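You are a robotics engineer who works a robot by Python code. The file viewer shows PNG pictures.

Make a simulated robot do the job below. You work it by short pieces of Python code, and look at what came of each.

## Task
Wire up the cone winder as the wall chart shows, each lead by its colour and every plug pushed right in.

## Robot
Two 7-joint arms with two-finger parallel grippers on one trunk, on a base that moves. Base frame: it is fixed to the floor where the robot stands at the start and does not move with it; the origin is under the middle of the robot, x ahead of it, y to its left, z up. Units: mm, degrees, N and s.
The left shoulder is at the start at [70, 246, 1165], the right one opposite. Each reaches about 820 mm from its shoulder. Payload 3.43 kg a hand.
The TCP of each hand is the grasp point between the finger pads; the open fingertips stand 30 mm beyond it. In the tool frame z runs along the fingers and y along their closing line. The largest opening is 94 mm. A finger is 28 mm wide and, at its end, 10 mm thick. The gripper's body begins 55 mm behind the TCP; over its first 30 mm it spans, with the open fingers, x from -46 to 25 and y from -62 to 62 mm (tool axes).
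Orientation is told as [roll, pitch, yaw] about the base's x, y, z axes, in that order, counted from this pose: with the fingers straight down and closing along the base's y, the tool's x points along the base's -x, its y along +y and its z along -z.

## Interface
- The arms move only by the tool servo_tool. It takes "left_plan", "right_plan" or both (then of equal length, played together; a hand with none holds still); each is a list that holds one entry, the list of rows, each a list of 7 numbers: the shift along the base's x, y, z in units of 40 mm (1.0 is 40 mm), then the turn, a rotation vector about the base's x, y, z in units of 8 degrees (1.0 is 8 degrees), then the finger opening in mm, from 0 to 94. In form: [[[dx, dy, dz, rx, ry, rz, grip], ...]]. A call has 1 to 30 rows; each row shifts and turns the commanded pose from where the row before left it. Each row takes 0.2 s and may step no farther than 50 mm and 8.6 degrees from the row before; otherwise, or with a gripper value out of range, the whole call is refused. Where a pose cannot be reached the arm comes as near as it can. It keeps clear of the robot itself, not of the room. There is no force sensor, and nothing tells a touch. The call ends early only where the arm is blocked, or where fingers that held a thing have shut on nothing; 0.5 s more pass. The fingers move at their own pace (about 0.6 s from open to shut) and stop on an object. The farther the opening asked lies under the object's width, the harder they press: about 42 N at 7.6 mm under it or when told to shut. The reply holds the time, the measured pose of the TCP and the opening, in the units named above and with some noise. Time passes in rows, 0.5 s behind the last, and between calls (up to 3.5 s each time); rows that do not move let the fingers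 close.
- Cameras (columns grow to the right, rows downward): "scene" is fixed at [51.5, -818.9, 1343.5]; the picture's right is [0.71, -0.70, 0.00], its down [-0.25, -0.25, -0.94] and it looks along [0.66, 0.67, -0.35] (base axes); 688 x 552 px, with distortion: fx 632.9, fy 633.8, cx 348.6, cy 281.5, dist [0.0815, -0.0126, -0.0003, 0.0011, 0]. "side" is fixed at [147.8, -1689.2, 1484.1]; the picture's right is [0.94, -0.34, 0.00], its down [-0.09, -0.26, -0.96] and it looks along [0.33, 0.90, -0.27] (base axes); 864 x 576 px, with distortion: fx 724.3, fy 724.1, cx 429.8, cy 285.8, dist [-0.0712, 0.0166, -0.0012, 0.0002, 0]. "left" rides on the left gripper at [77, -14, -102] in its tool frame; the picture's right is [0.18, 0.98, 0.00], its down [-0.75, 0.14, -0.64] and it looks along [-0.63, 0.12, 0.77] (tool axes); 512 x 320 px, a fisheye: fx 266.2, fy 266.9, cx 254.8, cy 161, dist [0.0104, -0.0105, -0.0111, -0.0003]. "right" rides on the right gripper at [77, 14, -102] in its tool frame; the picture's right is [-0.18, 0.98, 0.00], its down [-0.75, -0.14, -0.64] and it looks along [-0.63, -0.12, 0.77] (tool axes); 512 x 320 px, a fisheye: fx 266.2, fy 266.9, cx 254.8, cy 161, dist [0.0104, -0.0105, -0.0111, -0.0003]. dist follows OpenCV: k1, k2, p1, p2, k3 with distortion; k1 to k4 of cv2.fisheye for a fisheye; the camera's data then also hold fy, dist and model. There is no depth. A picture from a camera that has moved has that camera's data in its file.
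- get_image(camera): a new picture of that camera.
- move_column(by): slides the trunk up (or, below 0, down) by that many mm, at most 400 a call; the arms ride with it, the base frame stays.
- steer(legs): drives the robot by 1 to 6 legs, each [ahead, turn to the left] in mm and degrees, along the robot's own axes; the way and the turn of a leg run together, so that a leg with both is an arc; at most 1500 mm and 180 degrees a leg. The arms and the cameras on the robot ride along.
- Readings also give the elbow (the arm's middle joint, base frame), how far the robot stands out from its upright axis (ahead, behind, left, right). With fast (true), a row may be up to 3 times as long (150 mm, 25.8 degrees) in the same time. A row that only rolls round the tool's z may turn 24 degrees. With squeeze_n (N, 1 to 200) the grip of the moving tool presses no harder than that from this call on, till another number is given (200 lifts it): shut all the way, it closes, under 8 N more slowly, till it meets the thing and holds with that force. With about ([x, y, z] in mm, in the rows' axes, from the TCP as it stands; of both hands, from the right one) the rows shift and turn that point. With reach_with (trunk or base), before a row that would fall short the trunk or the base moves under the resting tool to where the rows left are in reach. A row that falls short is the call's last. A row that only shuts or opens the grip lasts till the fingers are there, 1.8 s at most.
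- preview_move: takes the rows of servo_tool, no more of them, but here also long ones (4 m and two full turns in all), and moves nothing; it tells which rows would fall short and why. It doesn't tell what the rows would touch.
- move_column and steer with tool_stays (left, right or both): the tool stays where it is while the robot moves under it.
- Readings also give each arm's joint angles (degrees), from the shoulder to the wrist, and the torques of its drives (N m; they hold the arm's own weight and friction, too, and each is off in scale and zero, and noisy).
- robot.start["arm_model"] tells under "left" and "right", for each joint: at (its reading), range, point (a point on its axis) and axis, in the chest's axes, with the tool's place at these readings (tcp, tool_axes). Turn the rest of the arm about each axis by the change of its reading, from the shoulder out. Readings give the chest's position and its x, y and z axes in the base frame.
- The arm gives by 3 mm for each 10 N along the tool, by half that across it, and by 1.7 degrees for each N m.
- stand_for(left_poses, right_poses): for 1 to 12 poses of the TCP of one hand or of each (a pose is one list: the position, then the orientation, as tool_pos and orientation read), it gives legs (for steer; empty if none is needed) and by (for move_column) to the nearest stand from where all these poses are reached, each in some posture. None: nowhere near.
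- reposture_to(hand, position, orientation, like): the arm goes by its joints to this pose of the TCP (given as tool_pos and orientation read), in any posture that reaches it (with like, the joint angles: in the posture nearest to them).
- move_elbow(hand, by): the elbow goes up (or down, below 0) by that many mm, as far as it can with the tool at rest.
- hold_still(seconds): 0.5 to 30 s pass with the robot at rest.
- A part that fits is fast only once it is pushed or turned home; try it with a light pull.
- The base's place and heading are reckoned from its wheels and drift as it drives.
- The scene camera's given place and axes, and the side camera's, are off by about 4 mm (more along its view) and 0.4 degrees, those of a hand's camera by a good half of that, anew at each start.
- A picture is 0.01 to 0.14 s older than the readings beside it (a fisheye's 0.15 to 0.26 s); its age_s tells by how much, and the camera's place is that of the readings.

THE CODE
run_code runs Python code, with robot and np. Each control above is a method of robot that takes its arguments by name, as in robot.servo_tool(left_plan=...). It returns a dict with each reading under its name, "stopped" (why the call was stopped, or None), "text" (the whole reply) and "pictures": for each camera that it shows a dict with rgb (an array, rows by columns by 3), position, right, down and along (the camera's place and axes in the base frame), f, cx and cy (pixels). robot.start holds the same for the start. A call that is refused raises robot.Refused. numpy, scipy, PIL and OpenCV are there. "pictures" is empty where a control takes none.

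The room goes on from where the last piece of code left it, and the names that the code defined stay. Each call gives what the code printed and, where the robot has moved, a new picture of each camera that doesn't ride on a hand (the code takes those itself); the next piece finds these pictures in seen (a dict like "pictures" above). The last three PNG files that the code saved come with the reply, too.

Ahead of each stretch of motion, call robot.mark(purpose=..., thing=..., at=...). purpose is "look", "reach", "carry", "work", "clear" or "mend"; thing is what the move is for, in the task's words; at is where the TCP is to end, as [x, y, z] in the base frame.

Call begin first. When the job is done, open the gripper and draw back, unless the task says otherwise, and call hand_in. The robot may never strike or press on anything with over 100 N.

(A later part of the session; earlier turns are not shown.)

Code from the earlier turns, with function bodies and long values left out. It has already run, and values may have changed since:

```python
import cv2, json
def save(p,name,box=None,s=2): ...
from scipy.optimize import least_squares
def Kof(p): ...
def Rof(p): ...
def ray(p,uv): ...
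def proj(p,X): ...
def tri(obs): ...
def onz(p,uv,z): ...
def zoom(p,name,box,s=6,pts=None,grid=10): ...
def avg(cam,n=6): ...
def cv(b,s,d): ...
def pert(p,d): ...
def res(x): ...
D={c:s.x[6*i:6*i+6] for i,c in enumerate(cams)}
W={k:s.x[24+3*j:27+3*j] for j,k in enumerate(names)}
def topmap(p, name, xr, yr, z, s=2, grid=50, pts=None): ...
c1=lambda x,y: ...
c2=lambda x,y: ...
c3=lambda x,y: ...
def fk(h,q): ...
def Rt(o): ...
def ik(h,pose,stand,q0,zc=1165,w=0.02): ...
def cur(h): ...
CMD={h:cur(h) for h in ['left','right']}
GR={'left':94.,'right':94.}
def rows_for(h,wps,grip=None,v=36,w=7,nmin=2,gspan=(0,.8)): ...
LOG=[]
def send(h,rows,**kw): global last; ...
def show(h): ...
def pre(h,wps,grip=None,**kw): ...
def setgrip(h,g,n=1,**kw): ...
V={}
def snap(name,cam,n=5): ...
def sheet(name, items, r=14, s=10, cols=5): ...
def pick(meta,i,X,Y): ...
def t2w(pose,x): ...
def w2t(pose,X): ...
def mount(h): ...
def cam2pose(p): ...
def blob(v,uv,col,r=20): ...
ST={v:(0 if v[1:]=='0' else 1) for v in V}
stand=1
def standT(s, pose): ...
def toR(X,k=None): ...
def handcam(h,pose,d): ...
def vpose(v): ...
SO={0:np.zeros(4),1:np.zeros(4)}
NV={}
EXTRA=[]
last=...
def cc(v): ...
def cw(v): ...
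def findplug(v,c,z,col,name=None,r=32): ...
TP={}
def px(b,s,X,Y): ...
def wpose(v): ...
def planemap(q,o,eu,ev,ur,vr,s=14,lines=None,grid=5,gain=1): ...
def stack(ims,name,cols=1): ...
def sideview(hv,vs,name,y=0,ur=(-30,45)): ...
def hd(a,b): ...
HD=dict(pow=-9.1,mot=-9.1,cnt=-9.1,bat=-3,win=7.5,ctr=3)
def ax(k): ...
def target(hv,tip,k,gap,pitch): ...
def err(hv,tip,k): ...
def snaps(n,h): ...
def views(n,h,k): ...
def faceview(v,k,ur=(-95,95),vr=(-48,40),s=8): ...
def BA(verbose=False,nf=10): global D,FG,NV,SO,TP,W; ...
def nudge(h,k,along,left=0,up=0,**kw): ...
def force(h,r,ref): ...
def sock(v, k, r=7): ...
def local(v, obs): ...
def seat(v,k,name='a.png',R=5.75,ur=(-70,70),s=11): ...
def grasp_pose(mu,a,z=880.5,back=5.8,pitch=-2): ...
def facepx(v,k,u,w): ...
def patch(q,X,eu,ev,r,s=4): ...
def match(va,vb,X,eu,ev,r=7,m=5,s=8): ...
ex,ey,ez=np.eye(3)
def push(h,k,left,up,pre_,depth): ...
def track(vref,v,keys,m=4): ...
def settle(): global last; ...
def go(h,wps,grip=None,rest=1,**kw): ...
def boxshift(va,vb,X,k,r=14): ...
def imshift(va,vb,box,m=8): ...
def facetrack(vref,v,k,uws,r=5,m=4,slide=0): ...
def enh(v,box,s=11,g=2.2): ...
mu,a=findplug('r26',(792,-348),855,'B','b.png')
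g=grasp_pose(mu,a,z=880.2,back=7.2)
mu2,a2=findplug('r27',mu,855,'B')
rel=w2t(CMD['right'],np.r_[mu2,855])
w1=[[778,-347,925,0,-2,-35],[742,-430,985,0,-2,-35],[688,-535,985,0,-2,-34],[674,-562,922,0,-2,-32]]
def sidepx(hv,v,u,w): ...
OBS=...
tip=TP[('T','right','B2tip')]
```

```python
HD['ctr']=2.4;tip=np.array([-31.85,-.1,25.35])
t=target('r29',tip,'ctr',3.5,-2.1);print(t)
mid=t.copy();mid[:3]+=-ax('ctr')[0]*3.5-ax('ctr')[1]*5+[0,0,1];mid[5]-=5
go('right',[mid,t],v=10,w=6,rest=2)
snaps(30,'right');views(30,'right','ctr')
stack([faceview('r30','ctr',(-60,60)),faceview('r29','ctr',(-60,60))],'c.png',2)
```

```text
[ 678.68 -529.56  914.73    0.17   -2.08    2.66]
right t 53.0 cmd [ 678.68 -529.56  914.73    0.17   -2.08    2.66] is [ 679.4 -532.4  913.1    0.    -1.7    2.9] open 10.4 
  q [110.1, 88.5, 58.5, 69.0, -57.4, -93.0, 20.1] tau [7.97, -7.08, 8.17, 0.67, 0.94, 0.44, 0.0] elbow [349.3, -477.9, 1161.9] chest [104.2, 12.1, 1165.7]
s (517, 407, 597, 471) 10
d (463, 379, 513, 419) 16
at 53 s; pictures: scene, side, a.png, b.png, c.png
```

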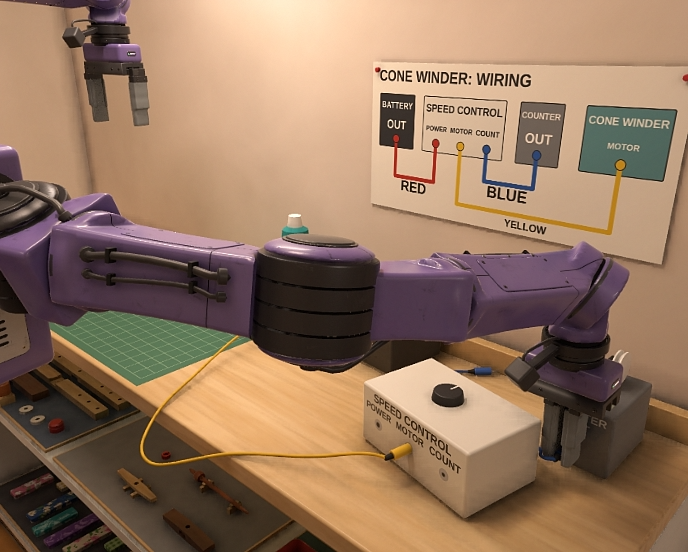

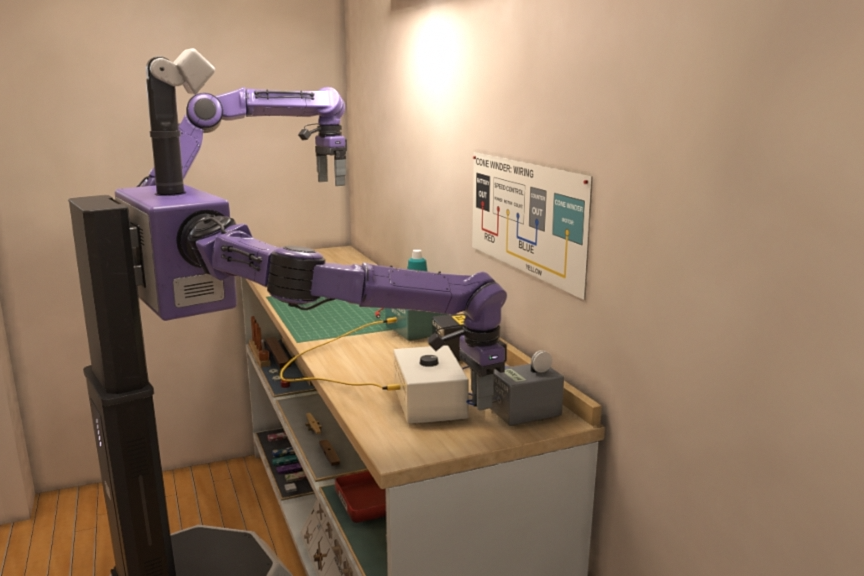

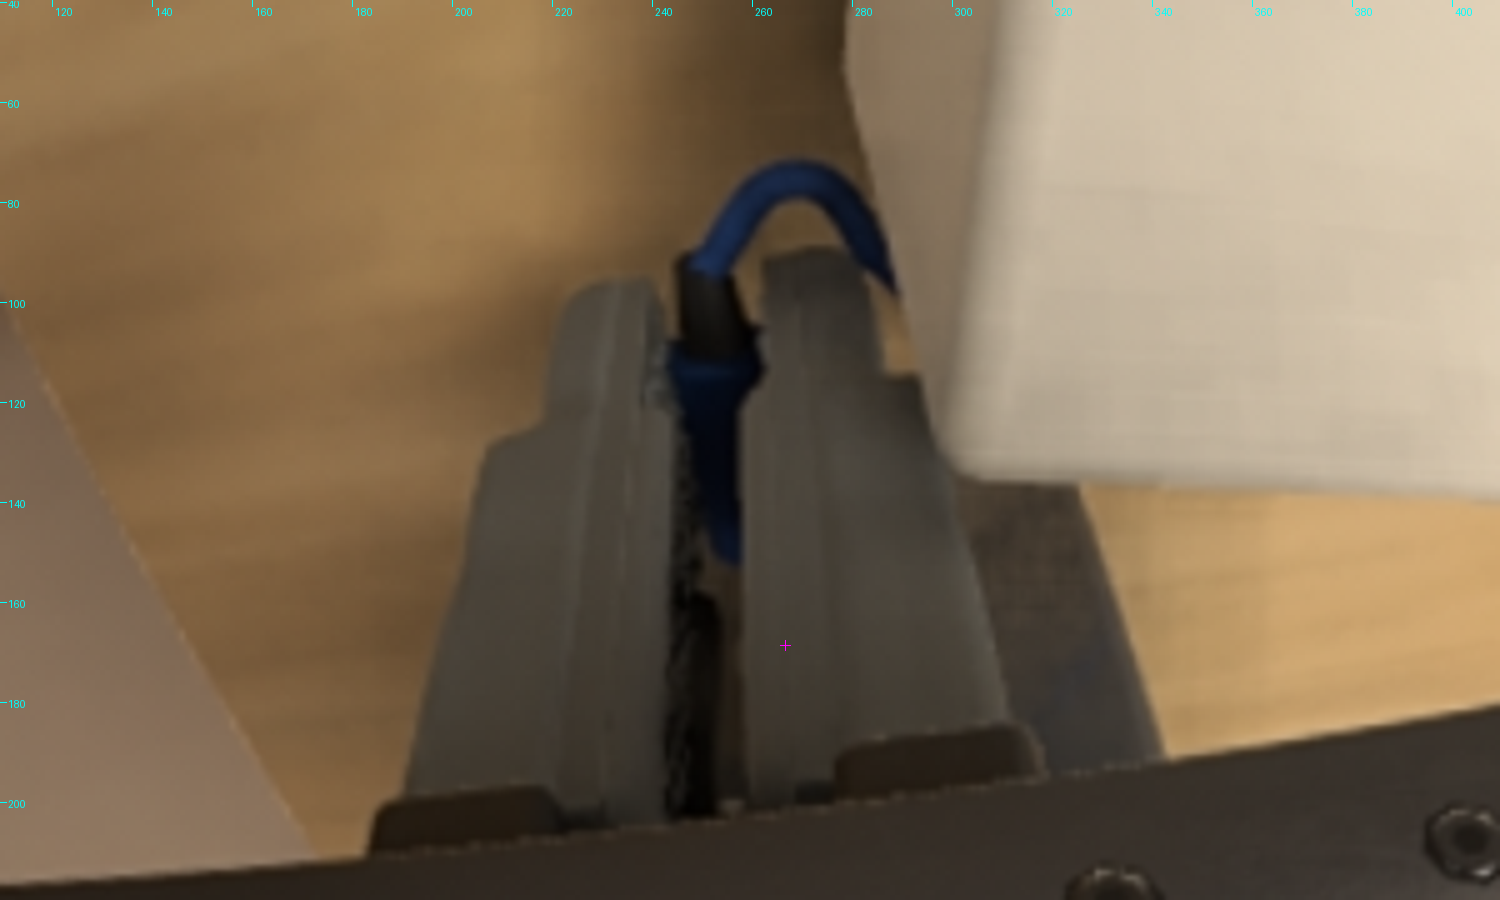

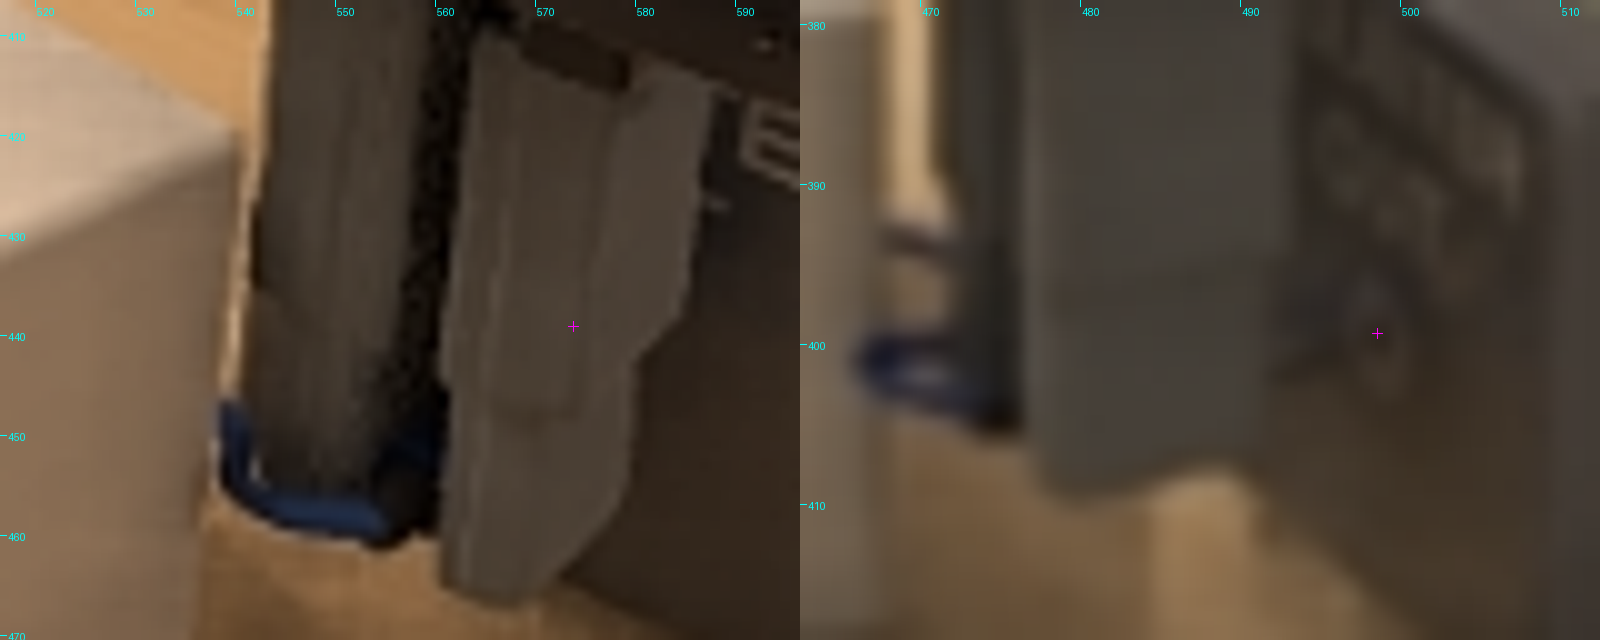

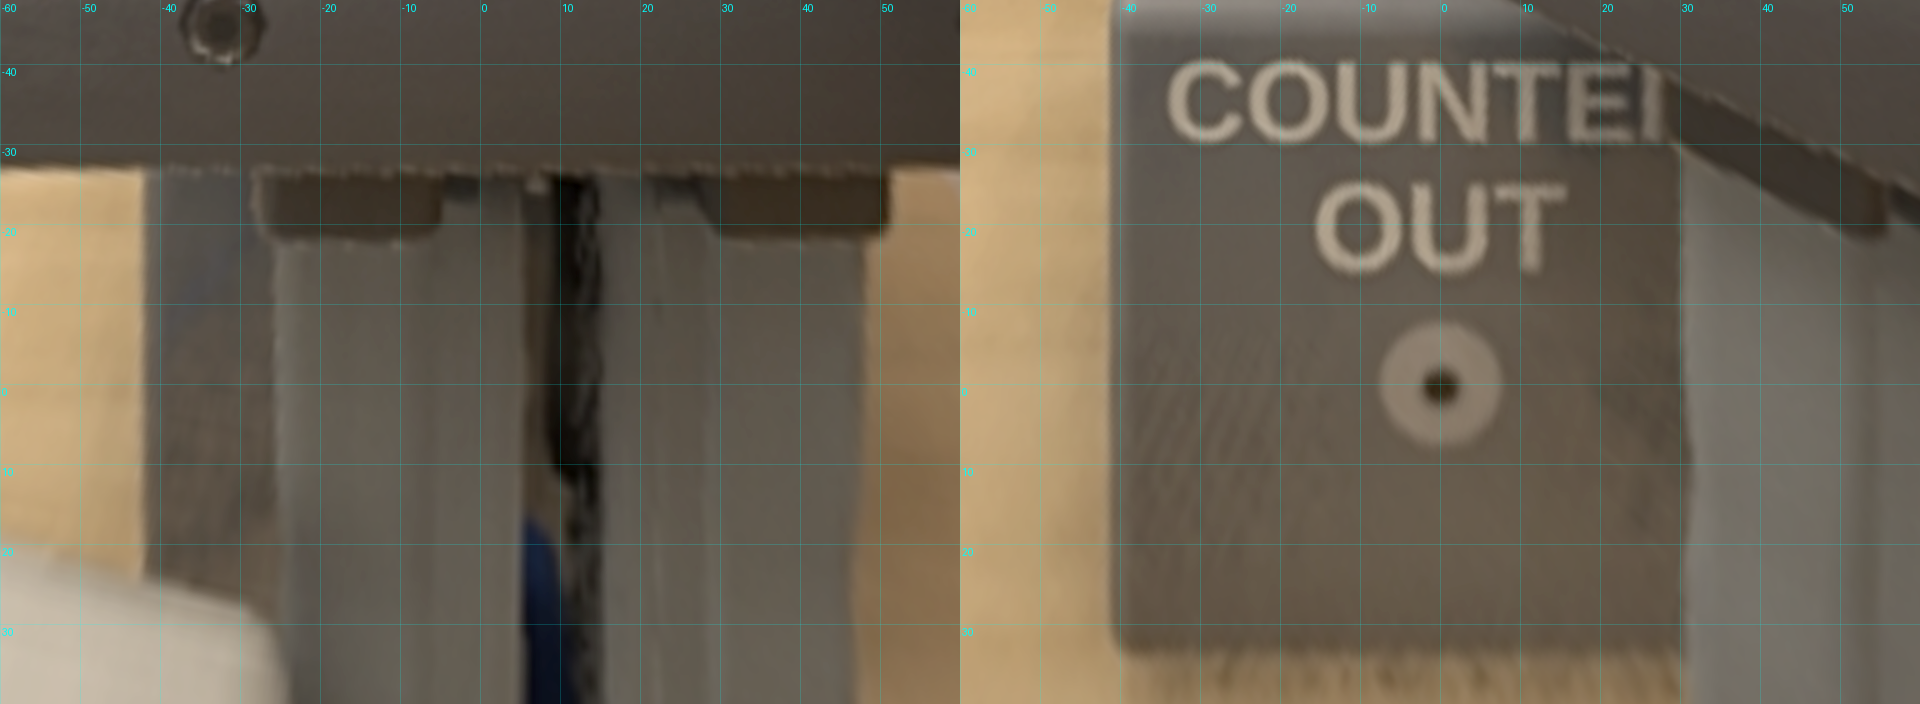

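```python
r29=LOG[-2];print(r29['clock'],force('right',last,r29))
err('r30',tip,'ctr')
print('corner in tool',w2t(wpose('r30'),W['sBR']+ax('mot')[0]*1.3))
boxshift('s29','s30',W['sFR'],'mot');boxshift('s29','s30',W['sFL'],'mot');boxshift('s0','s30',W['sFR'],'mot');boxshift('s0','s30',W['cBR'],'ctr')
X,r=tri([(cw('r29'),px((110,40),5,1105,128)),(cw('r30'),px((110,40),5,955,474))]);print(X,r,w2t(wpose('r30'),X))
stack([enh('d30',(466,385,511,415),18,2.6),enh('s30',(525,425,595,475),11,2.2)],'a.png',2)
sideview('r30',['d30'],'b.png')
```

```text
50.8 [0.38 4.21 1.09]
tip - socket (along, left, up) [-4.57 -0.59 -0.95] ori [-0.02 -1.74  2.62]
corner in tool [ 20.84  18.52 -22.93]
box shift (along,left) [0. 0.] 1.0
box shift (along,left) [0. 0.] 1.0
box shift (along,left) [1.4 0.2] 1.0
box shift (along,left) [0. 0.] 1.0
[ 654.82 -516.95  936.82] [array([ 0., -0.]), array([-0.,  0.])] [ 20.48  19.47 -24.27]
at 53 s; pictures: a.png, b.png
```

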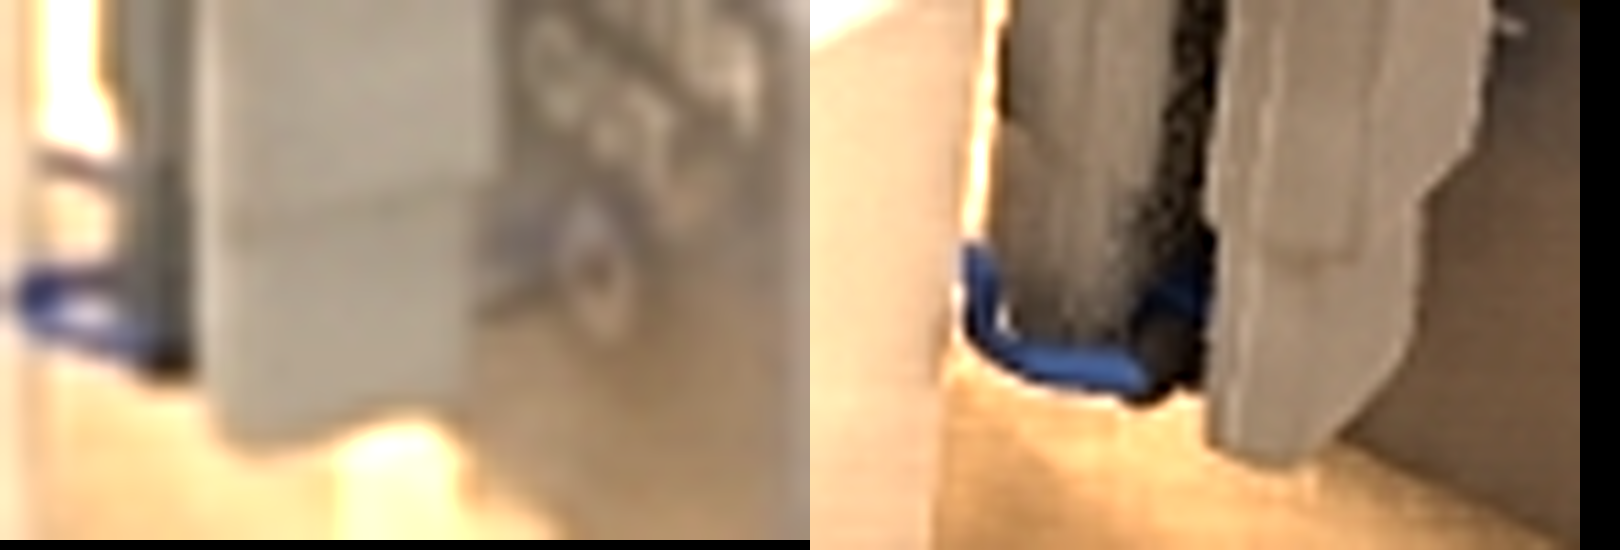

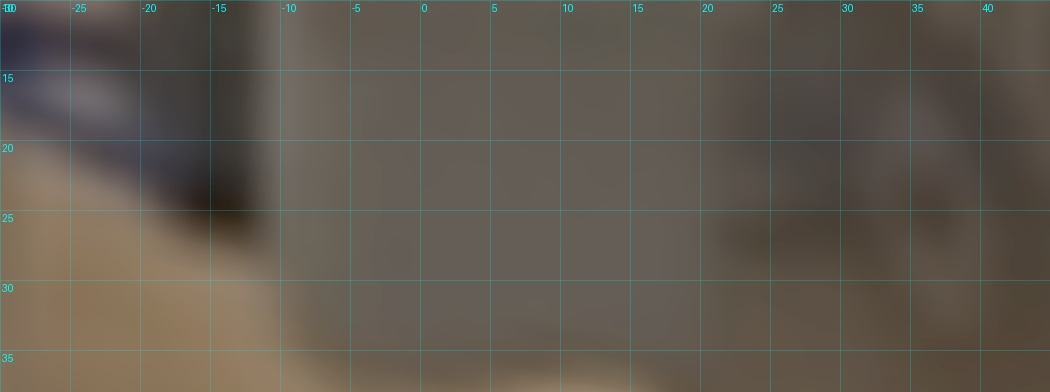

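```python
bs=(517,407);bd=(463,379)
def loc2(n,h,k,face=(),edges=(),fixed=(),pts=(),ts=1.0):
    # pose of one hand view: face points ((u,w) true,(u,w) seen), edges (u true,(u,w) seen), tool points in the fixed cameras
    v=h[0]+str(n);vp=vpose(v);fp=[(W[k]-ax(k)[1]*a[0]+[0,0,-a[1]],facepx(v,k,*b)) for a,b in face]+list(pts);ed=[(u,facepx(v,k,*b)) for u,b in edges]
    def f(x):
        ps=standT(SO[ST.get(v,stand)],vp+x);q=handcam(h,ps,D[h]);r=list(x/[ts,ts,ts,.18,.18,.18])
        for X,uv in fp: r+=list((proj(q,X)-uv)/.5)
        for u,uv in ed:
            o,d=ray(q,uv);X=o+d*((W[k]-o)@ax(k)[0])/(d@ax(k)[0]);r.append((-(X-W[k])@ax(k)[1]-u)/.3)
        for c,xt,uv,s in fixed: r+=list((proj(cw(c+str(n)),t2w(ps,xt))-uv)/s)
        return np.array(r)
    s=least_squares(f,np.zeros(6));NV[v]=s.x;print('NV',s.x,'res',s.fun[6:])
tail=TP[('T','right','B2tail')];fc=np.array([13.6,-6.1,30])
loc2(30,'right','ctr',face=[((6.6,-24),(5.7,-24.7))],edges=[(-41.2,(-42,-20)),(-41.2,(-42,15))],fixed=[('s',fc,px(bs,10,440,582),.7),('d',tail,px(bd,16,178,418),.6)])
e=err('r30',tip,'ctr')
ref=r29
nudge('right','ctr',-e[0]-1.7,-e[1]*.4,-e[2],v=4,rest=2);print('F',force('right',last,ref))
snaps(31,'right');views(31,'right','ctr');err('r31',tip,'ctr')
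stack([faceview('r31','ctr',(-50,25),s=11),faceview('r29','ctr',(-50,25),s=11)],'c.png',2)
```

```text
NV [-0.3  -0.84 -0.24 -0.01  0.02 -0.03] res [-0.03 -0.43 -0.14 -0.13 -0.46  0.72  0.34  0.17]
tip - socket (along, left, up) [-4.92 -1.43 -1.2 ] ori [-0.03 -1.72  2.59]
right t 54.1 cmd [ 681.87 -528.85  915.93    0.17   -2.08    2.66] is [ 683.3 -530.2  914.1    0.2   -1.8    2.8] open 10.4 
  q [110.0, 87.6, 58.3, 68.1, -56.7, -92.8, 20.0] tau [8.26, -6.05, 7.94, -0.29, 0.42, 0.14, 0.0] elbow [349.8, -473.5, 1161.3] chest [104.3, 12.5, 1165.7]
F [-0.64  1.81  2.17]
s (517, 407, 597, 471) 10
d (463, 379, 513, 419) 16
tip - socket (along, left, up) [-0.13 -0.09  1.21] ori [ 0.14 -1.89  2.5 ]
at 54 s; pictures: scene, side, a.png, b.png, c.png
```

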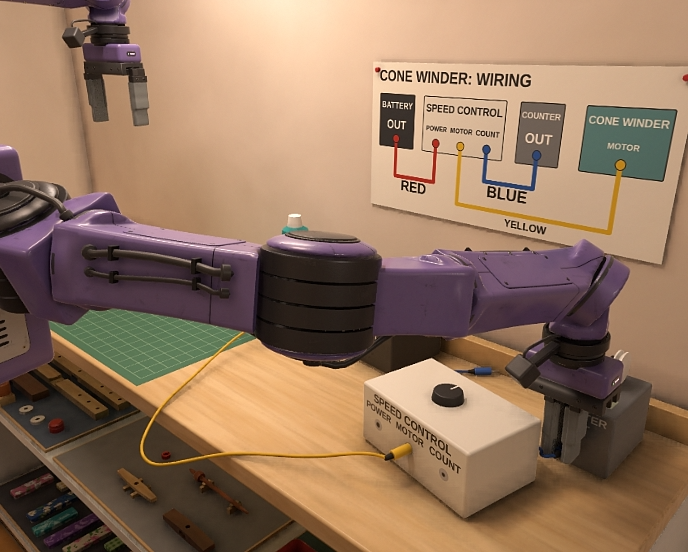

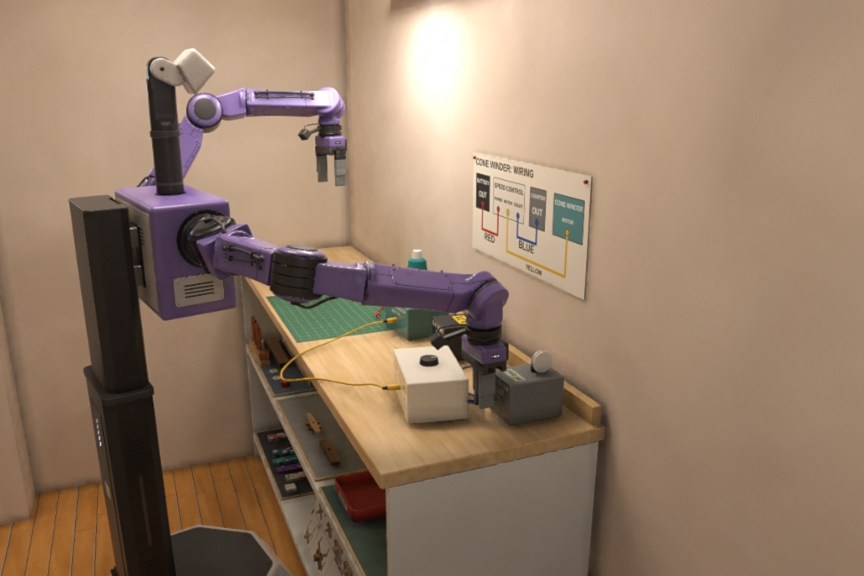

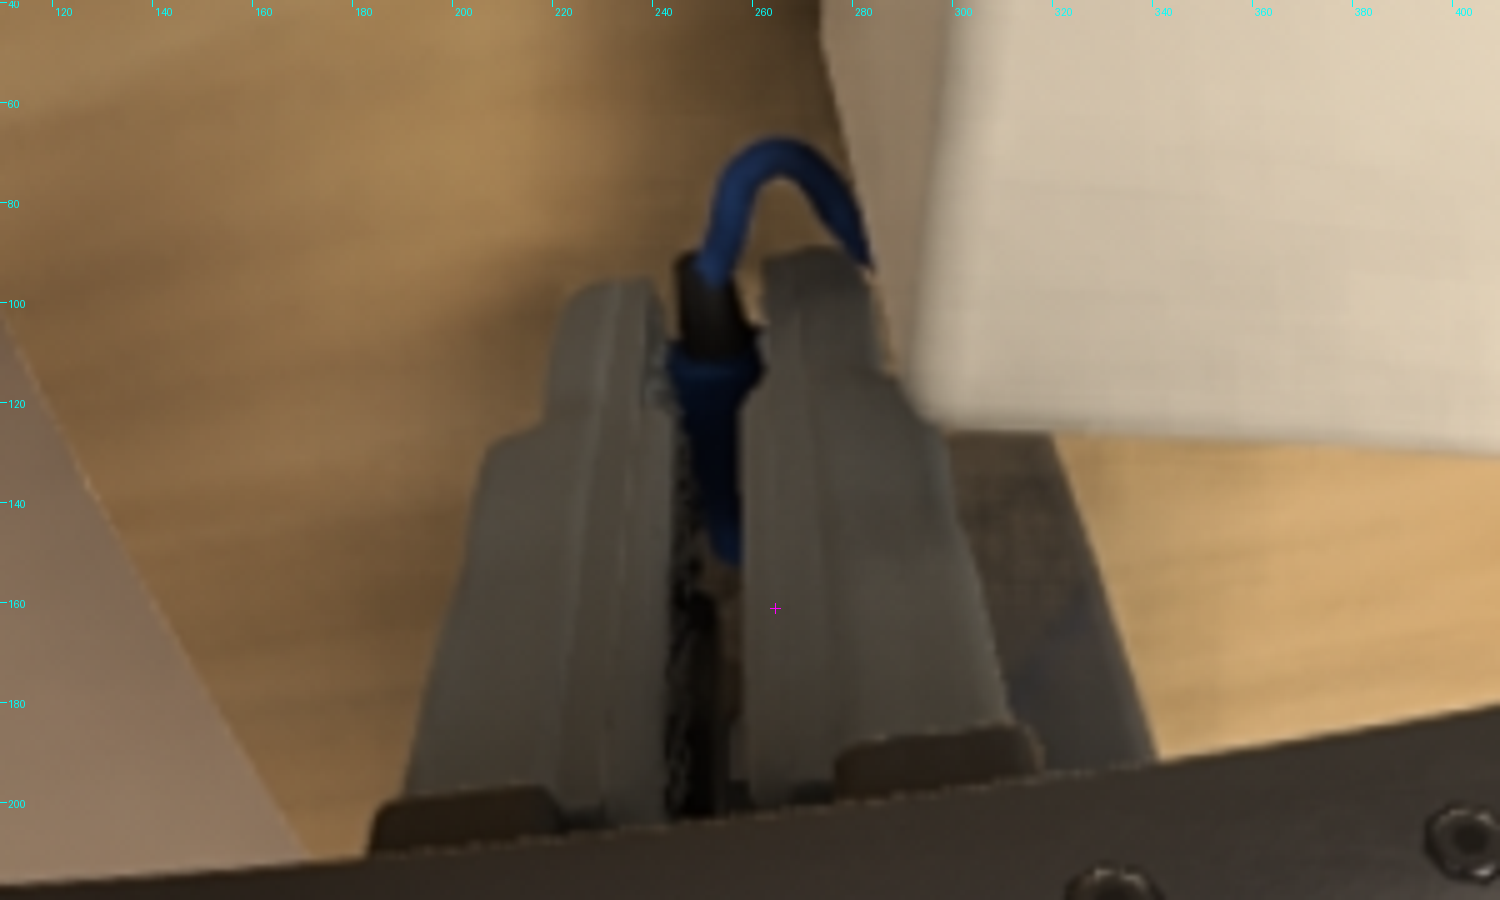

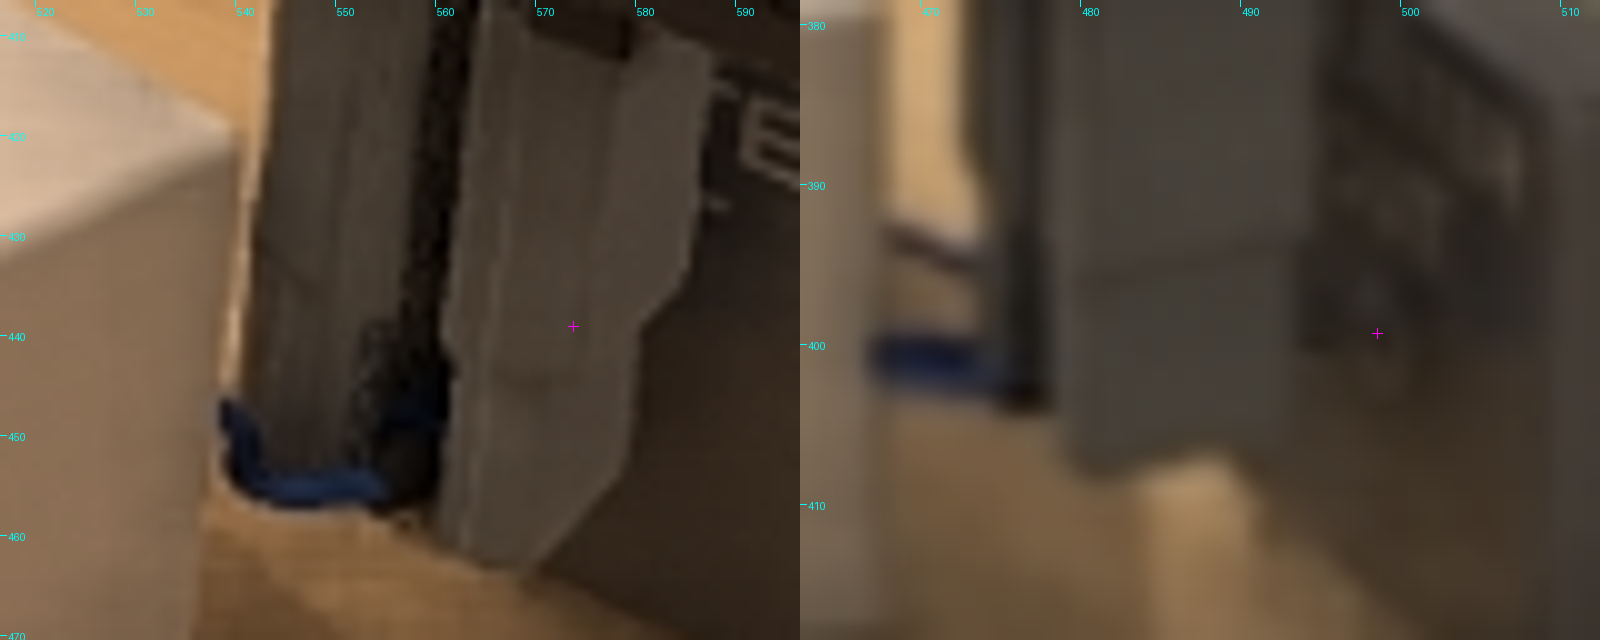

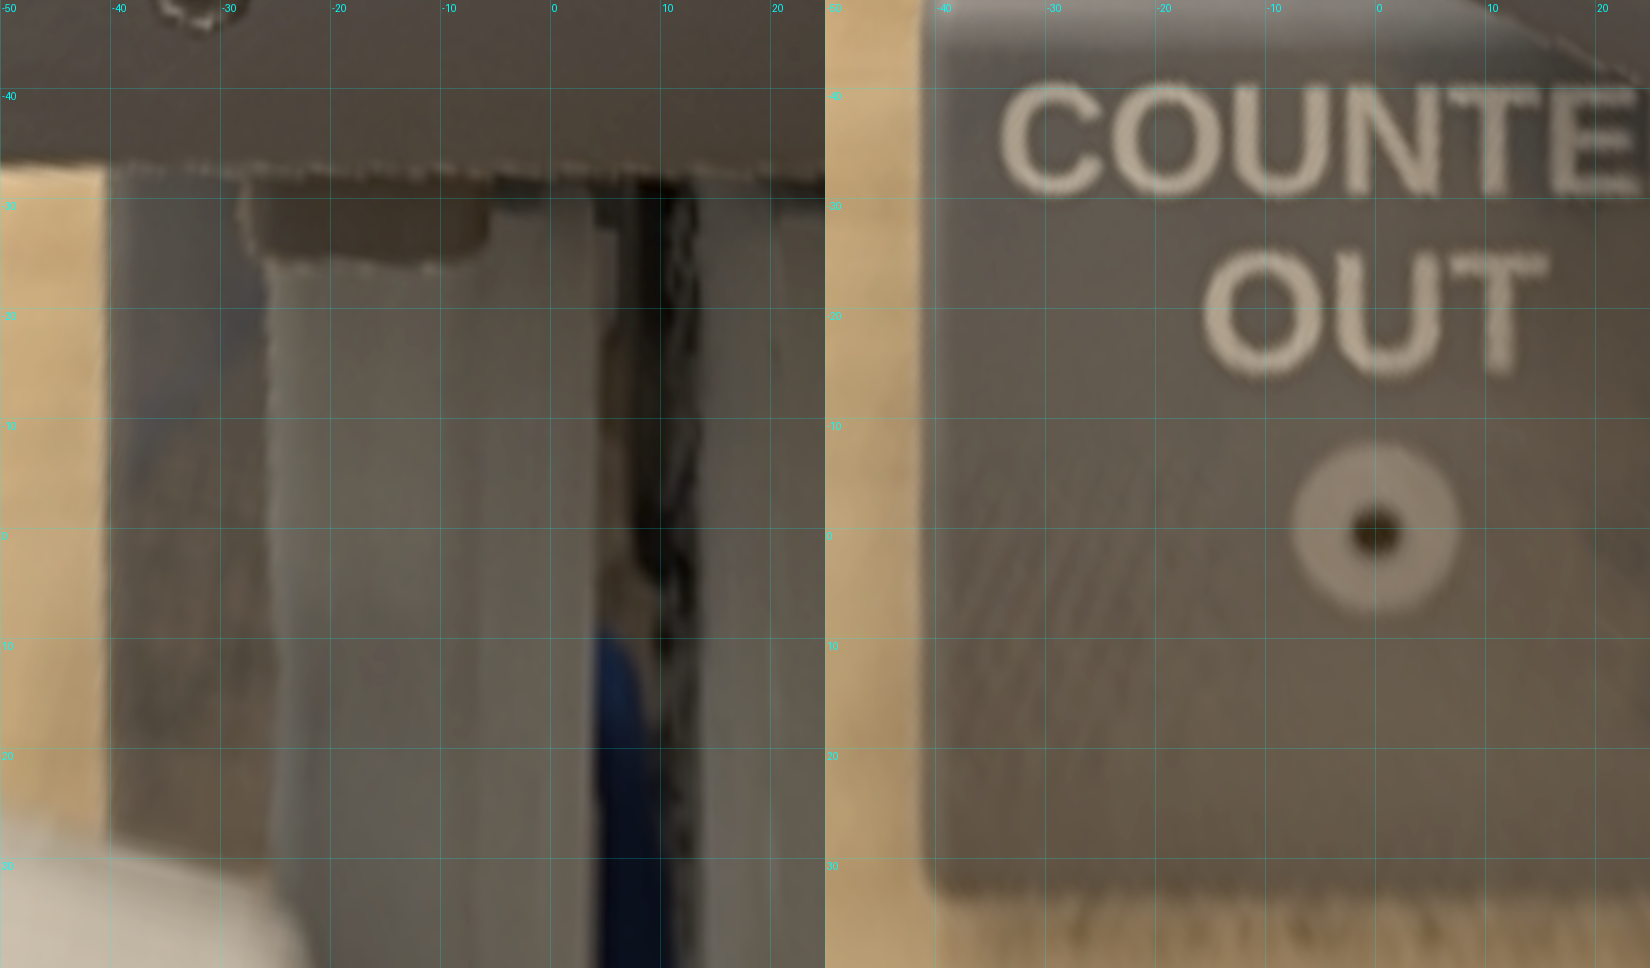

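```python
def imshift(va,vb,box,m=8):
    f=lambda v,b:cv2.resize(V[v]['rgb'].astype(np.float32).sum(2)[b[1]:b[3],b[0]:b[2]],None,fx=8,fy=8,interpolation=cv2.INTER_CUBIC)
    c=cv2.matchTemplate(f(vb,(box[0]-m,box[1]-m,box[2]+m,box[3]+m)),f(va,box),cv2.TM_CCOEFF_NORMED);_,mx,_,l=cv2.minMaxLoc(c);d=np.array(l)/8-m;print('shift px',va,vb,d,round(mx,2));return d
def tooltrack(h,n0,n1,c,xt,r=7):
    u=proj(cw(c+str(n0)),t2w(wpose(h[0]+str(n0)),xt));b=(int(u[0])-r,int(u[1])-r,int(u[0])+r,int(u[1])+r)
    return (c,np.array(xt,float),u+imshift(c+str(n0),c+str(n1),b),.3)
fx=[tooltrack('right',30,31,'s',[0,-46,-85],9),tooltrack('right',30,31,'s',[82,14,-108],14),tooltrack('right',30,31,'d',[0,-46,-85]),tooltrack('right',30,31,'d',[12,-10,30],4),('s',fc,px(bs,10,434,545),.7)]
uc=np.array(px((110,40),5,955,474));Xc=onz(cw('r30'),uc,936)
uc2=uc+imshift('r30','r31',(294,120,312,140),12)
loc2(31,'right','ctr',edges=[(-41.2,(-40.4,-20)),(-41.2,(-40.4,15))],fixed=fx,pts=[(Xc,uc2)])
e=err('r31',tip,'ctr')
```

```text
shift px s30 s31 [ 0.12 -2.75] 0.96
shift px s30 s31 [ 0.75 -3.12] 0.99
shift px d30 d31 [ 1.62 -1.  ] 0.93
shift px d30 d31 [ 1.62 -1.5 ] 0.98
shift px r30 r31 [ -6.88 -10.5 ] 0.98
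NV [-0.73  0.57 -0.91  0.08  0.08  0.02] res [ 0.29 -0.9  -0.04 -0.25  0.05 -0.13 -0.52  0.57 -0.42 -0.72 -0.59  0.2   0.43  1.27]
tip - socket (along, left, up) [-0.87  0.56  0.25] ori [ 0.22 -1.81  2.52]
at 54 s; pictures: none, as the robot has not moved
```

```python
def push(h,k,left,up,pre_,depth):
    a,l=ax(k);t=CMD[h].copy();t[:3]+=a*pre_+l*left+[0,0,up];t2=t.copy();t2[:3]+=a*depth
    r1=[list(np.r_[(t[:3]-CMD[h][:3])/40,0,0,0,GR[h]])];n=max(3,int(np.ceil(depth/2.8)));w=np.r_[.4,np.ones(n-1),0];w/=w.sum()
    rows=[[float(x) for x in r] for r in r1+[np.r_[a*depth*x/40,0,0,0,GR[h]] for x in w]]
    ok=send(h,rows);CMD[h]=t2;show(h);print('F',force(h,last,ref))
robot.mark(purpose='work',thing='blue plug into the counter OUT socket',at=[698,-530,914])
push('right','ctr',-.9,-.4,0,9)
snaps(32,'right');views(32,'right','ctr');err('r32',tip,'ctr')
boxshift('s0','s32',W['cBR'],'ctr');boxshift('d0','d32',W['cFR'],'ctr')
```

```text
right t 55.6 cmd [ 690.9  -529.38  915.53    0.17   -2.08    2.66] is [ 691.4 -531.   913.9    0.3   -1.9    2.7] open 10.4 
  q [109.2, 85.5, 57.7, 65.4, -55.4, -91.8, 18.6] tau [10.26, -6.32, 9.32, -0.65, 0.04, 0.66, -0.01] elbow [361.8, -468.7, 1166.9] chest [104.4, 12.4, 1165.7]
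F [ 2.68 -0.16  4.39]
s (517, 407, 597, 471) 10
d (463, 379, 513, 419) 16
tip - socket (along, left, up) [ 6.86 -0.53  0.07] ori [ 0.27 -1.91  2.4 ]
box shift (along,left) [0.6 0. ] 0.99
box shift (along,left) [ 10. -10.] 0.25
at 56 s; pictures: scene, side, a.png, b.png
```

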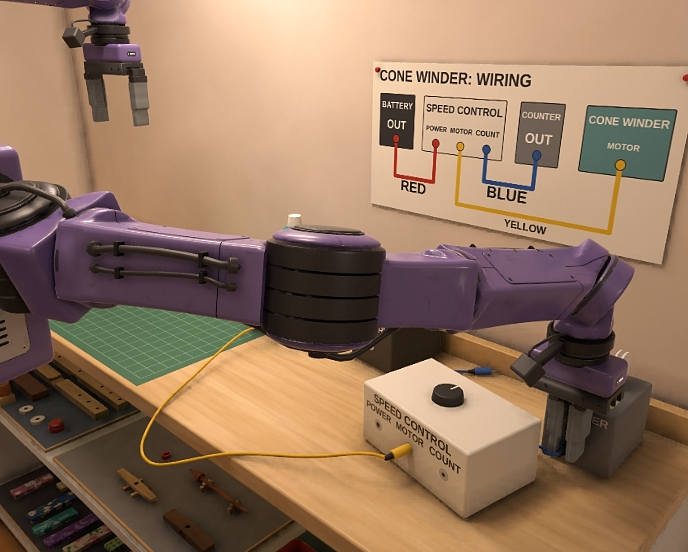

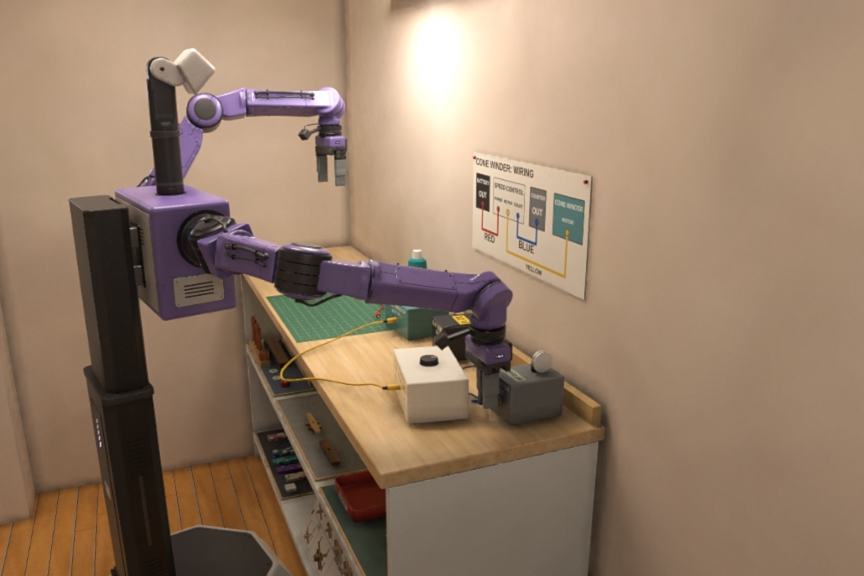

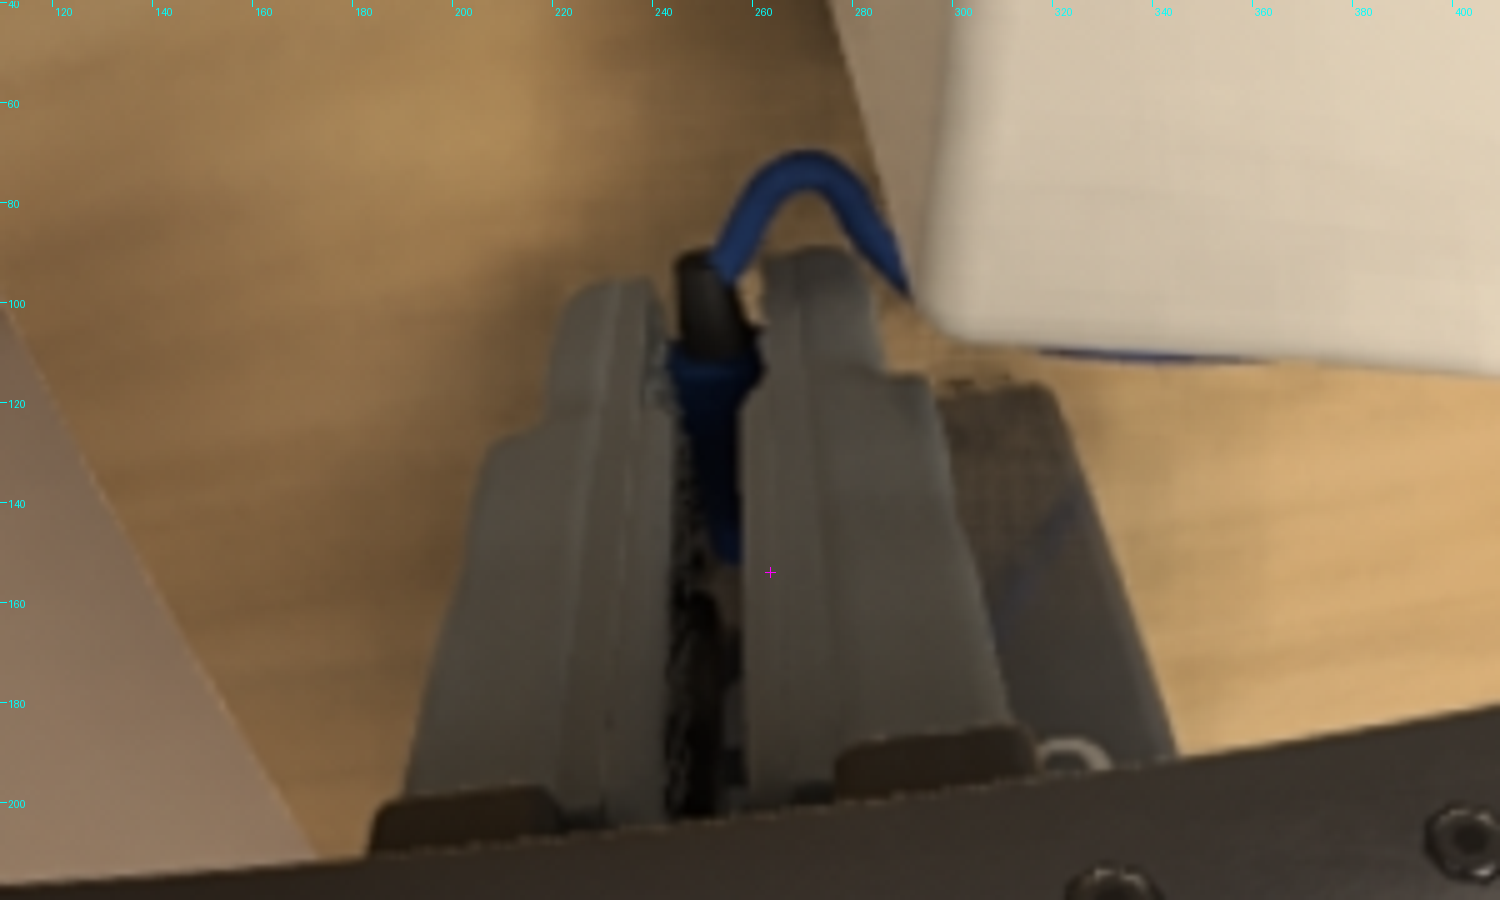

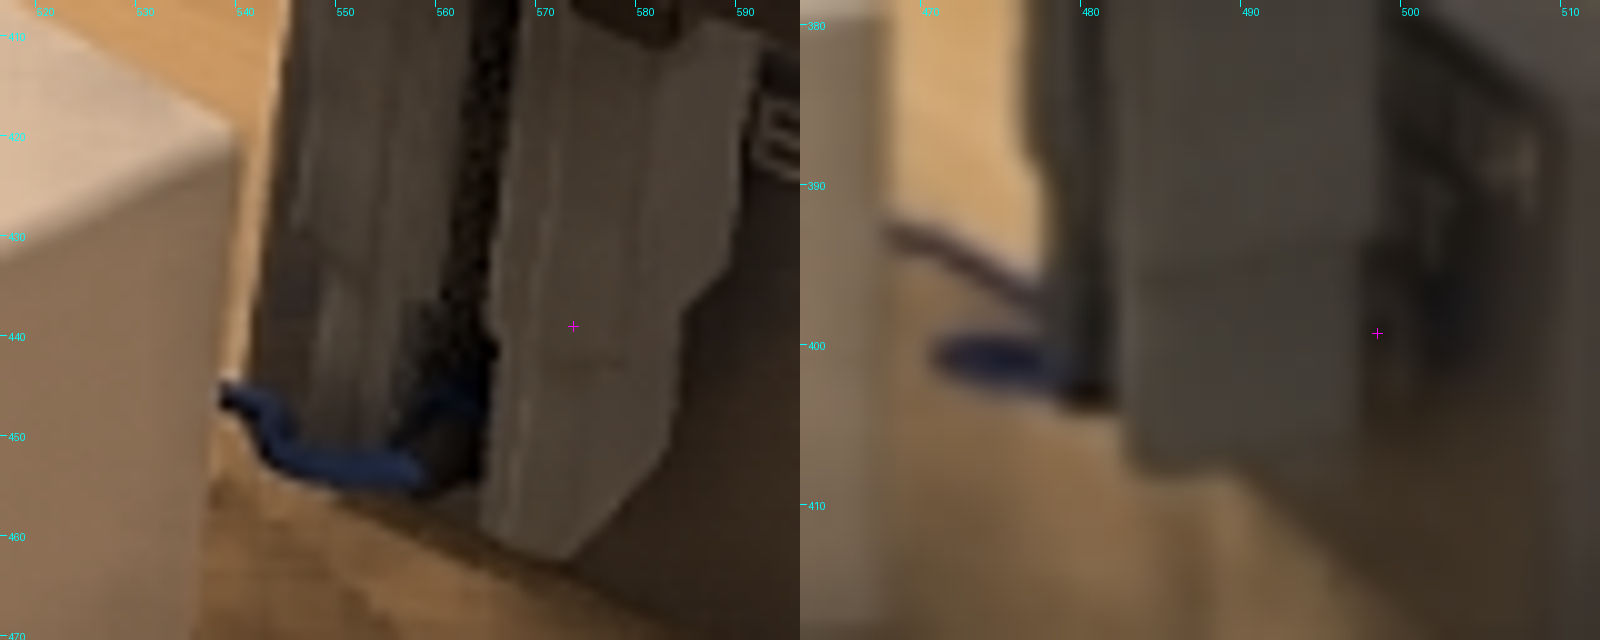

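```python
nudge('right','ctr',10,0,-.9,v=4);print('F',force('right',last,ref))
snaps(33,'right');views(33,'right','ctr');err('r33',tip,'ctr')
d=boxshift('s0','s33',W['cBR'],'ctr');boxshift('s0','s33',W['cFRb'],'ctr')
stack([faceview('r33','ctr',(-50,25),s=11),faceview('r29','ctr',(-50,25),s=11)],'c.png',2)
```

```text
right t 57.2 cmd [ 700.89 -528.96  914.63    0.17   -2.08    2.66] is [ 701.  -530.9  913.8    0.3   -1.9    2.7] open 10.4 
  q [108.1, 82.7, 57.1, 62.1, -53.5, -90.7, 17.1] tau [10.39, -6.25, 8.36, -1.09, 0.17, 0.78, -0.04] elbow [376.2, -463.4, 1168.1] chest [103.9, 12.5, 1165.7]
F [ 3.46 -0.13  2.38]
s (517, 407, 597, 471) 10
d (463, 379, 513, 419) 16
tip - socket (along, left, up) [16.96 -0.73 -0.13] ori [ 0.27 -1.91  2.41]
box shift (along,left) [ 8.2 -0.4] 0.98
box shift (along,left) [1.8 6.8] 0.86
at 57 s; pictures: scene, side, a.png, b.png, c.png
```

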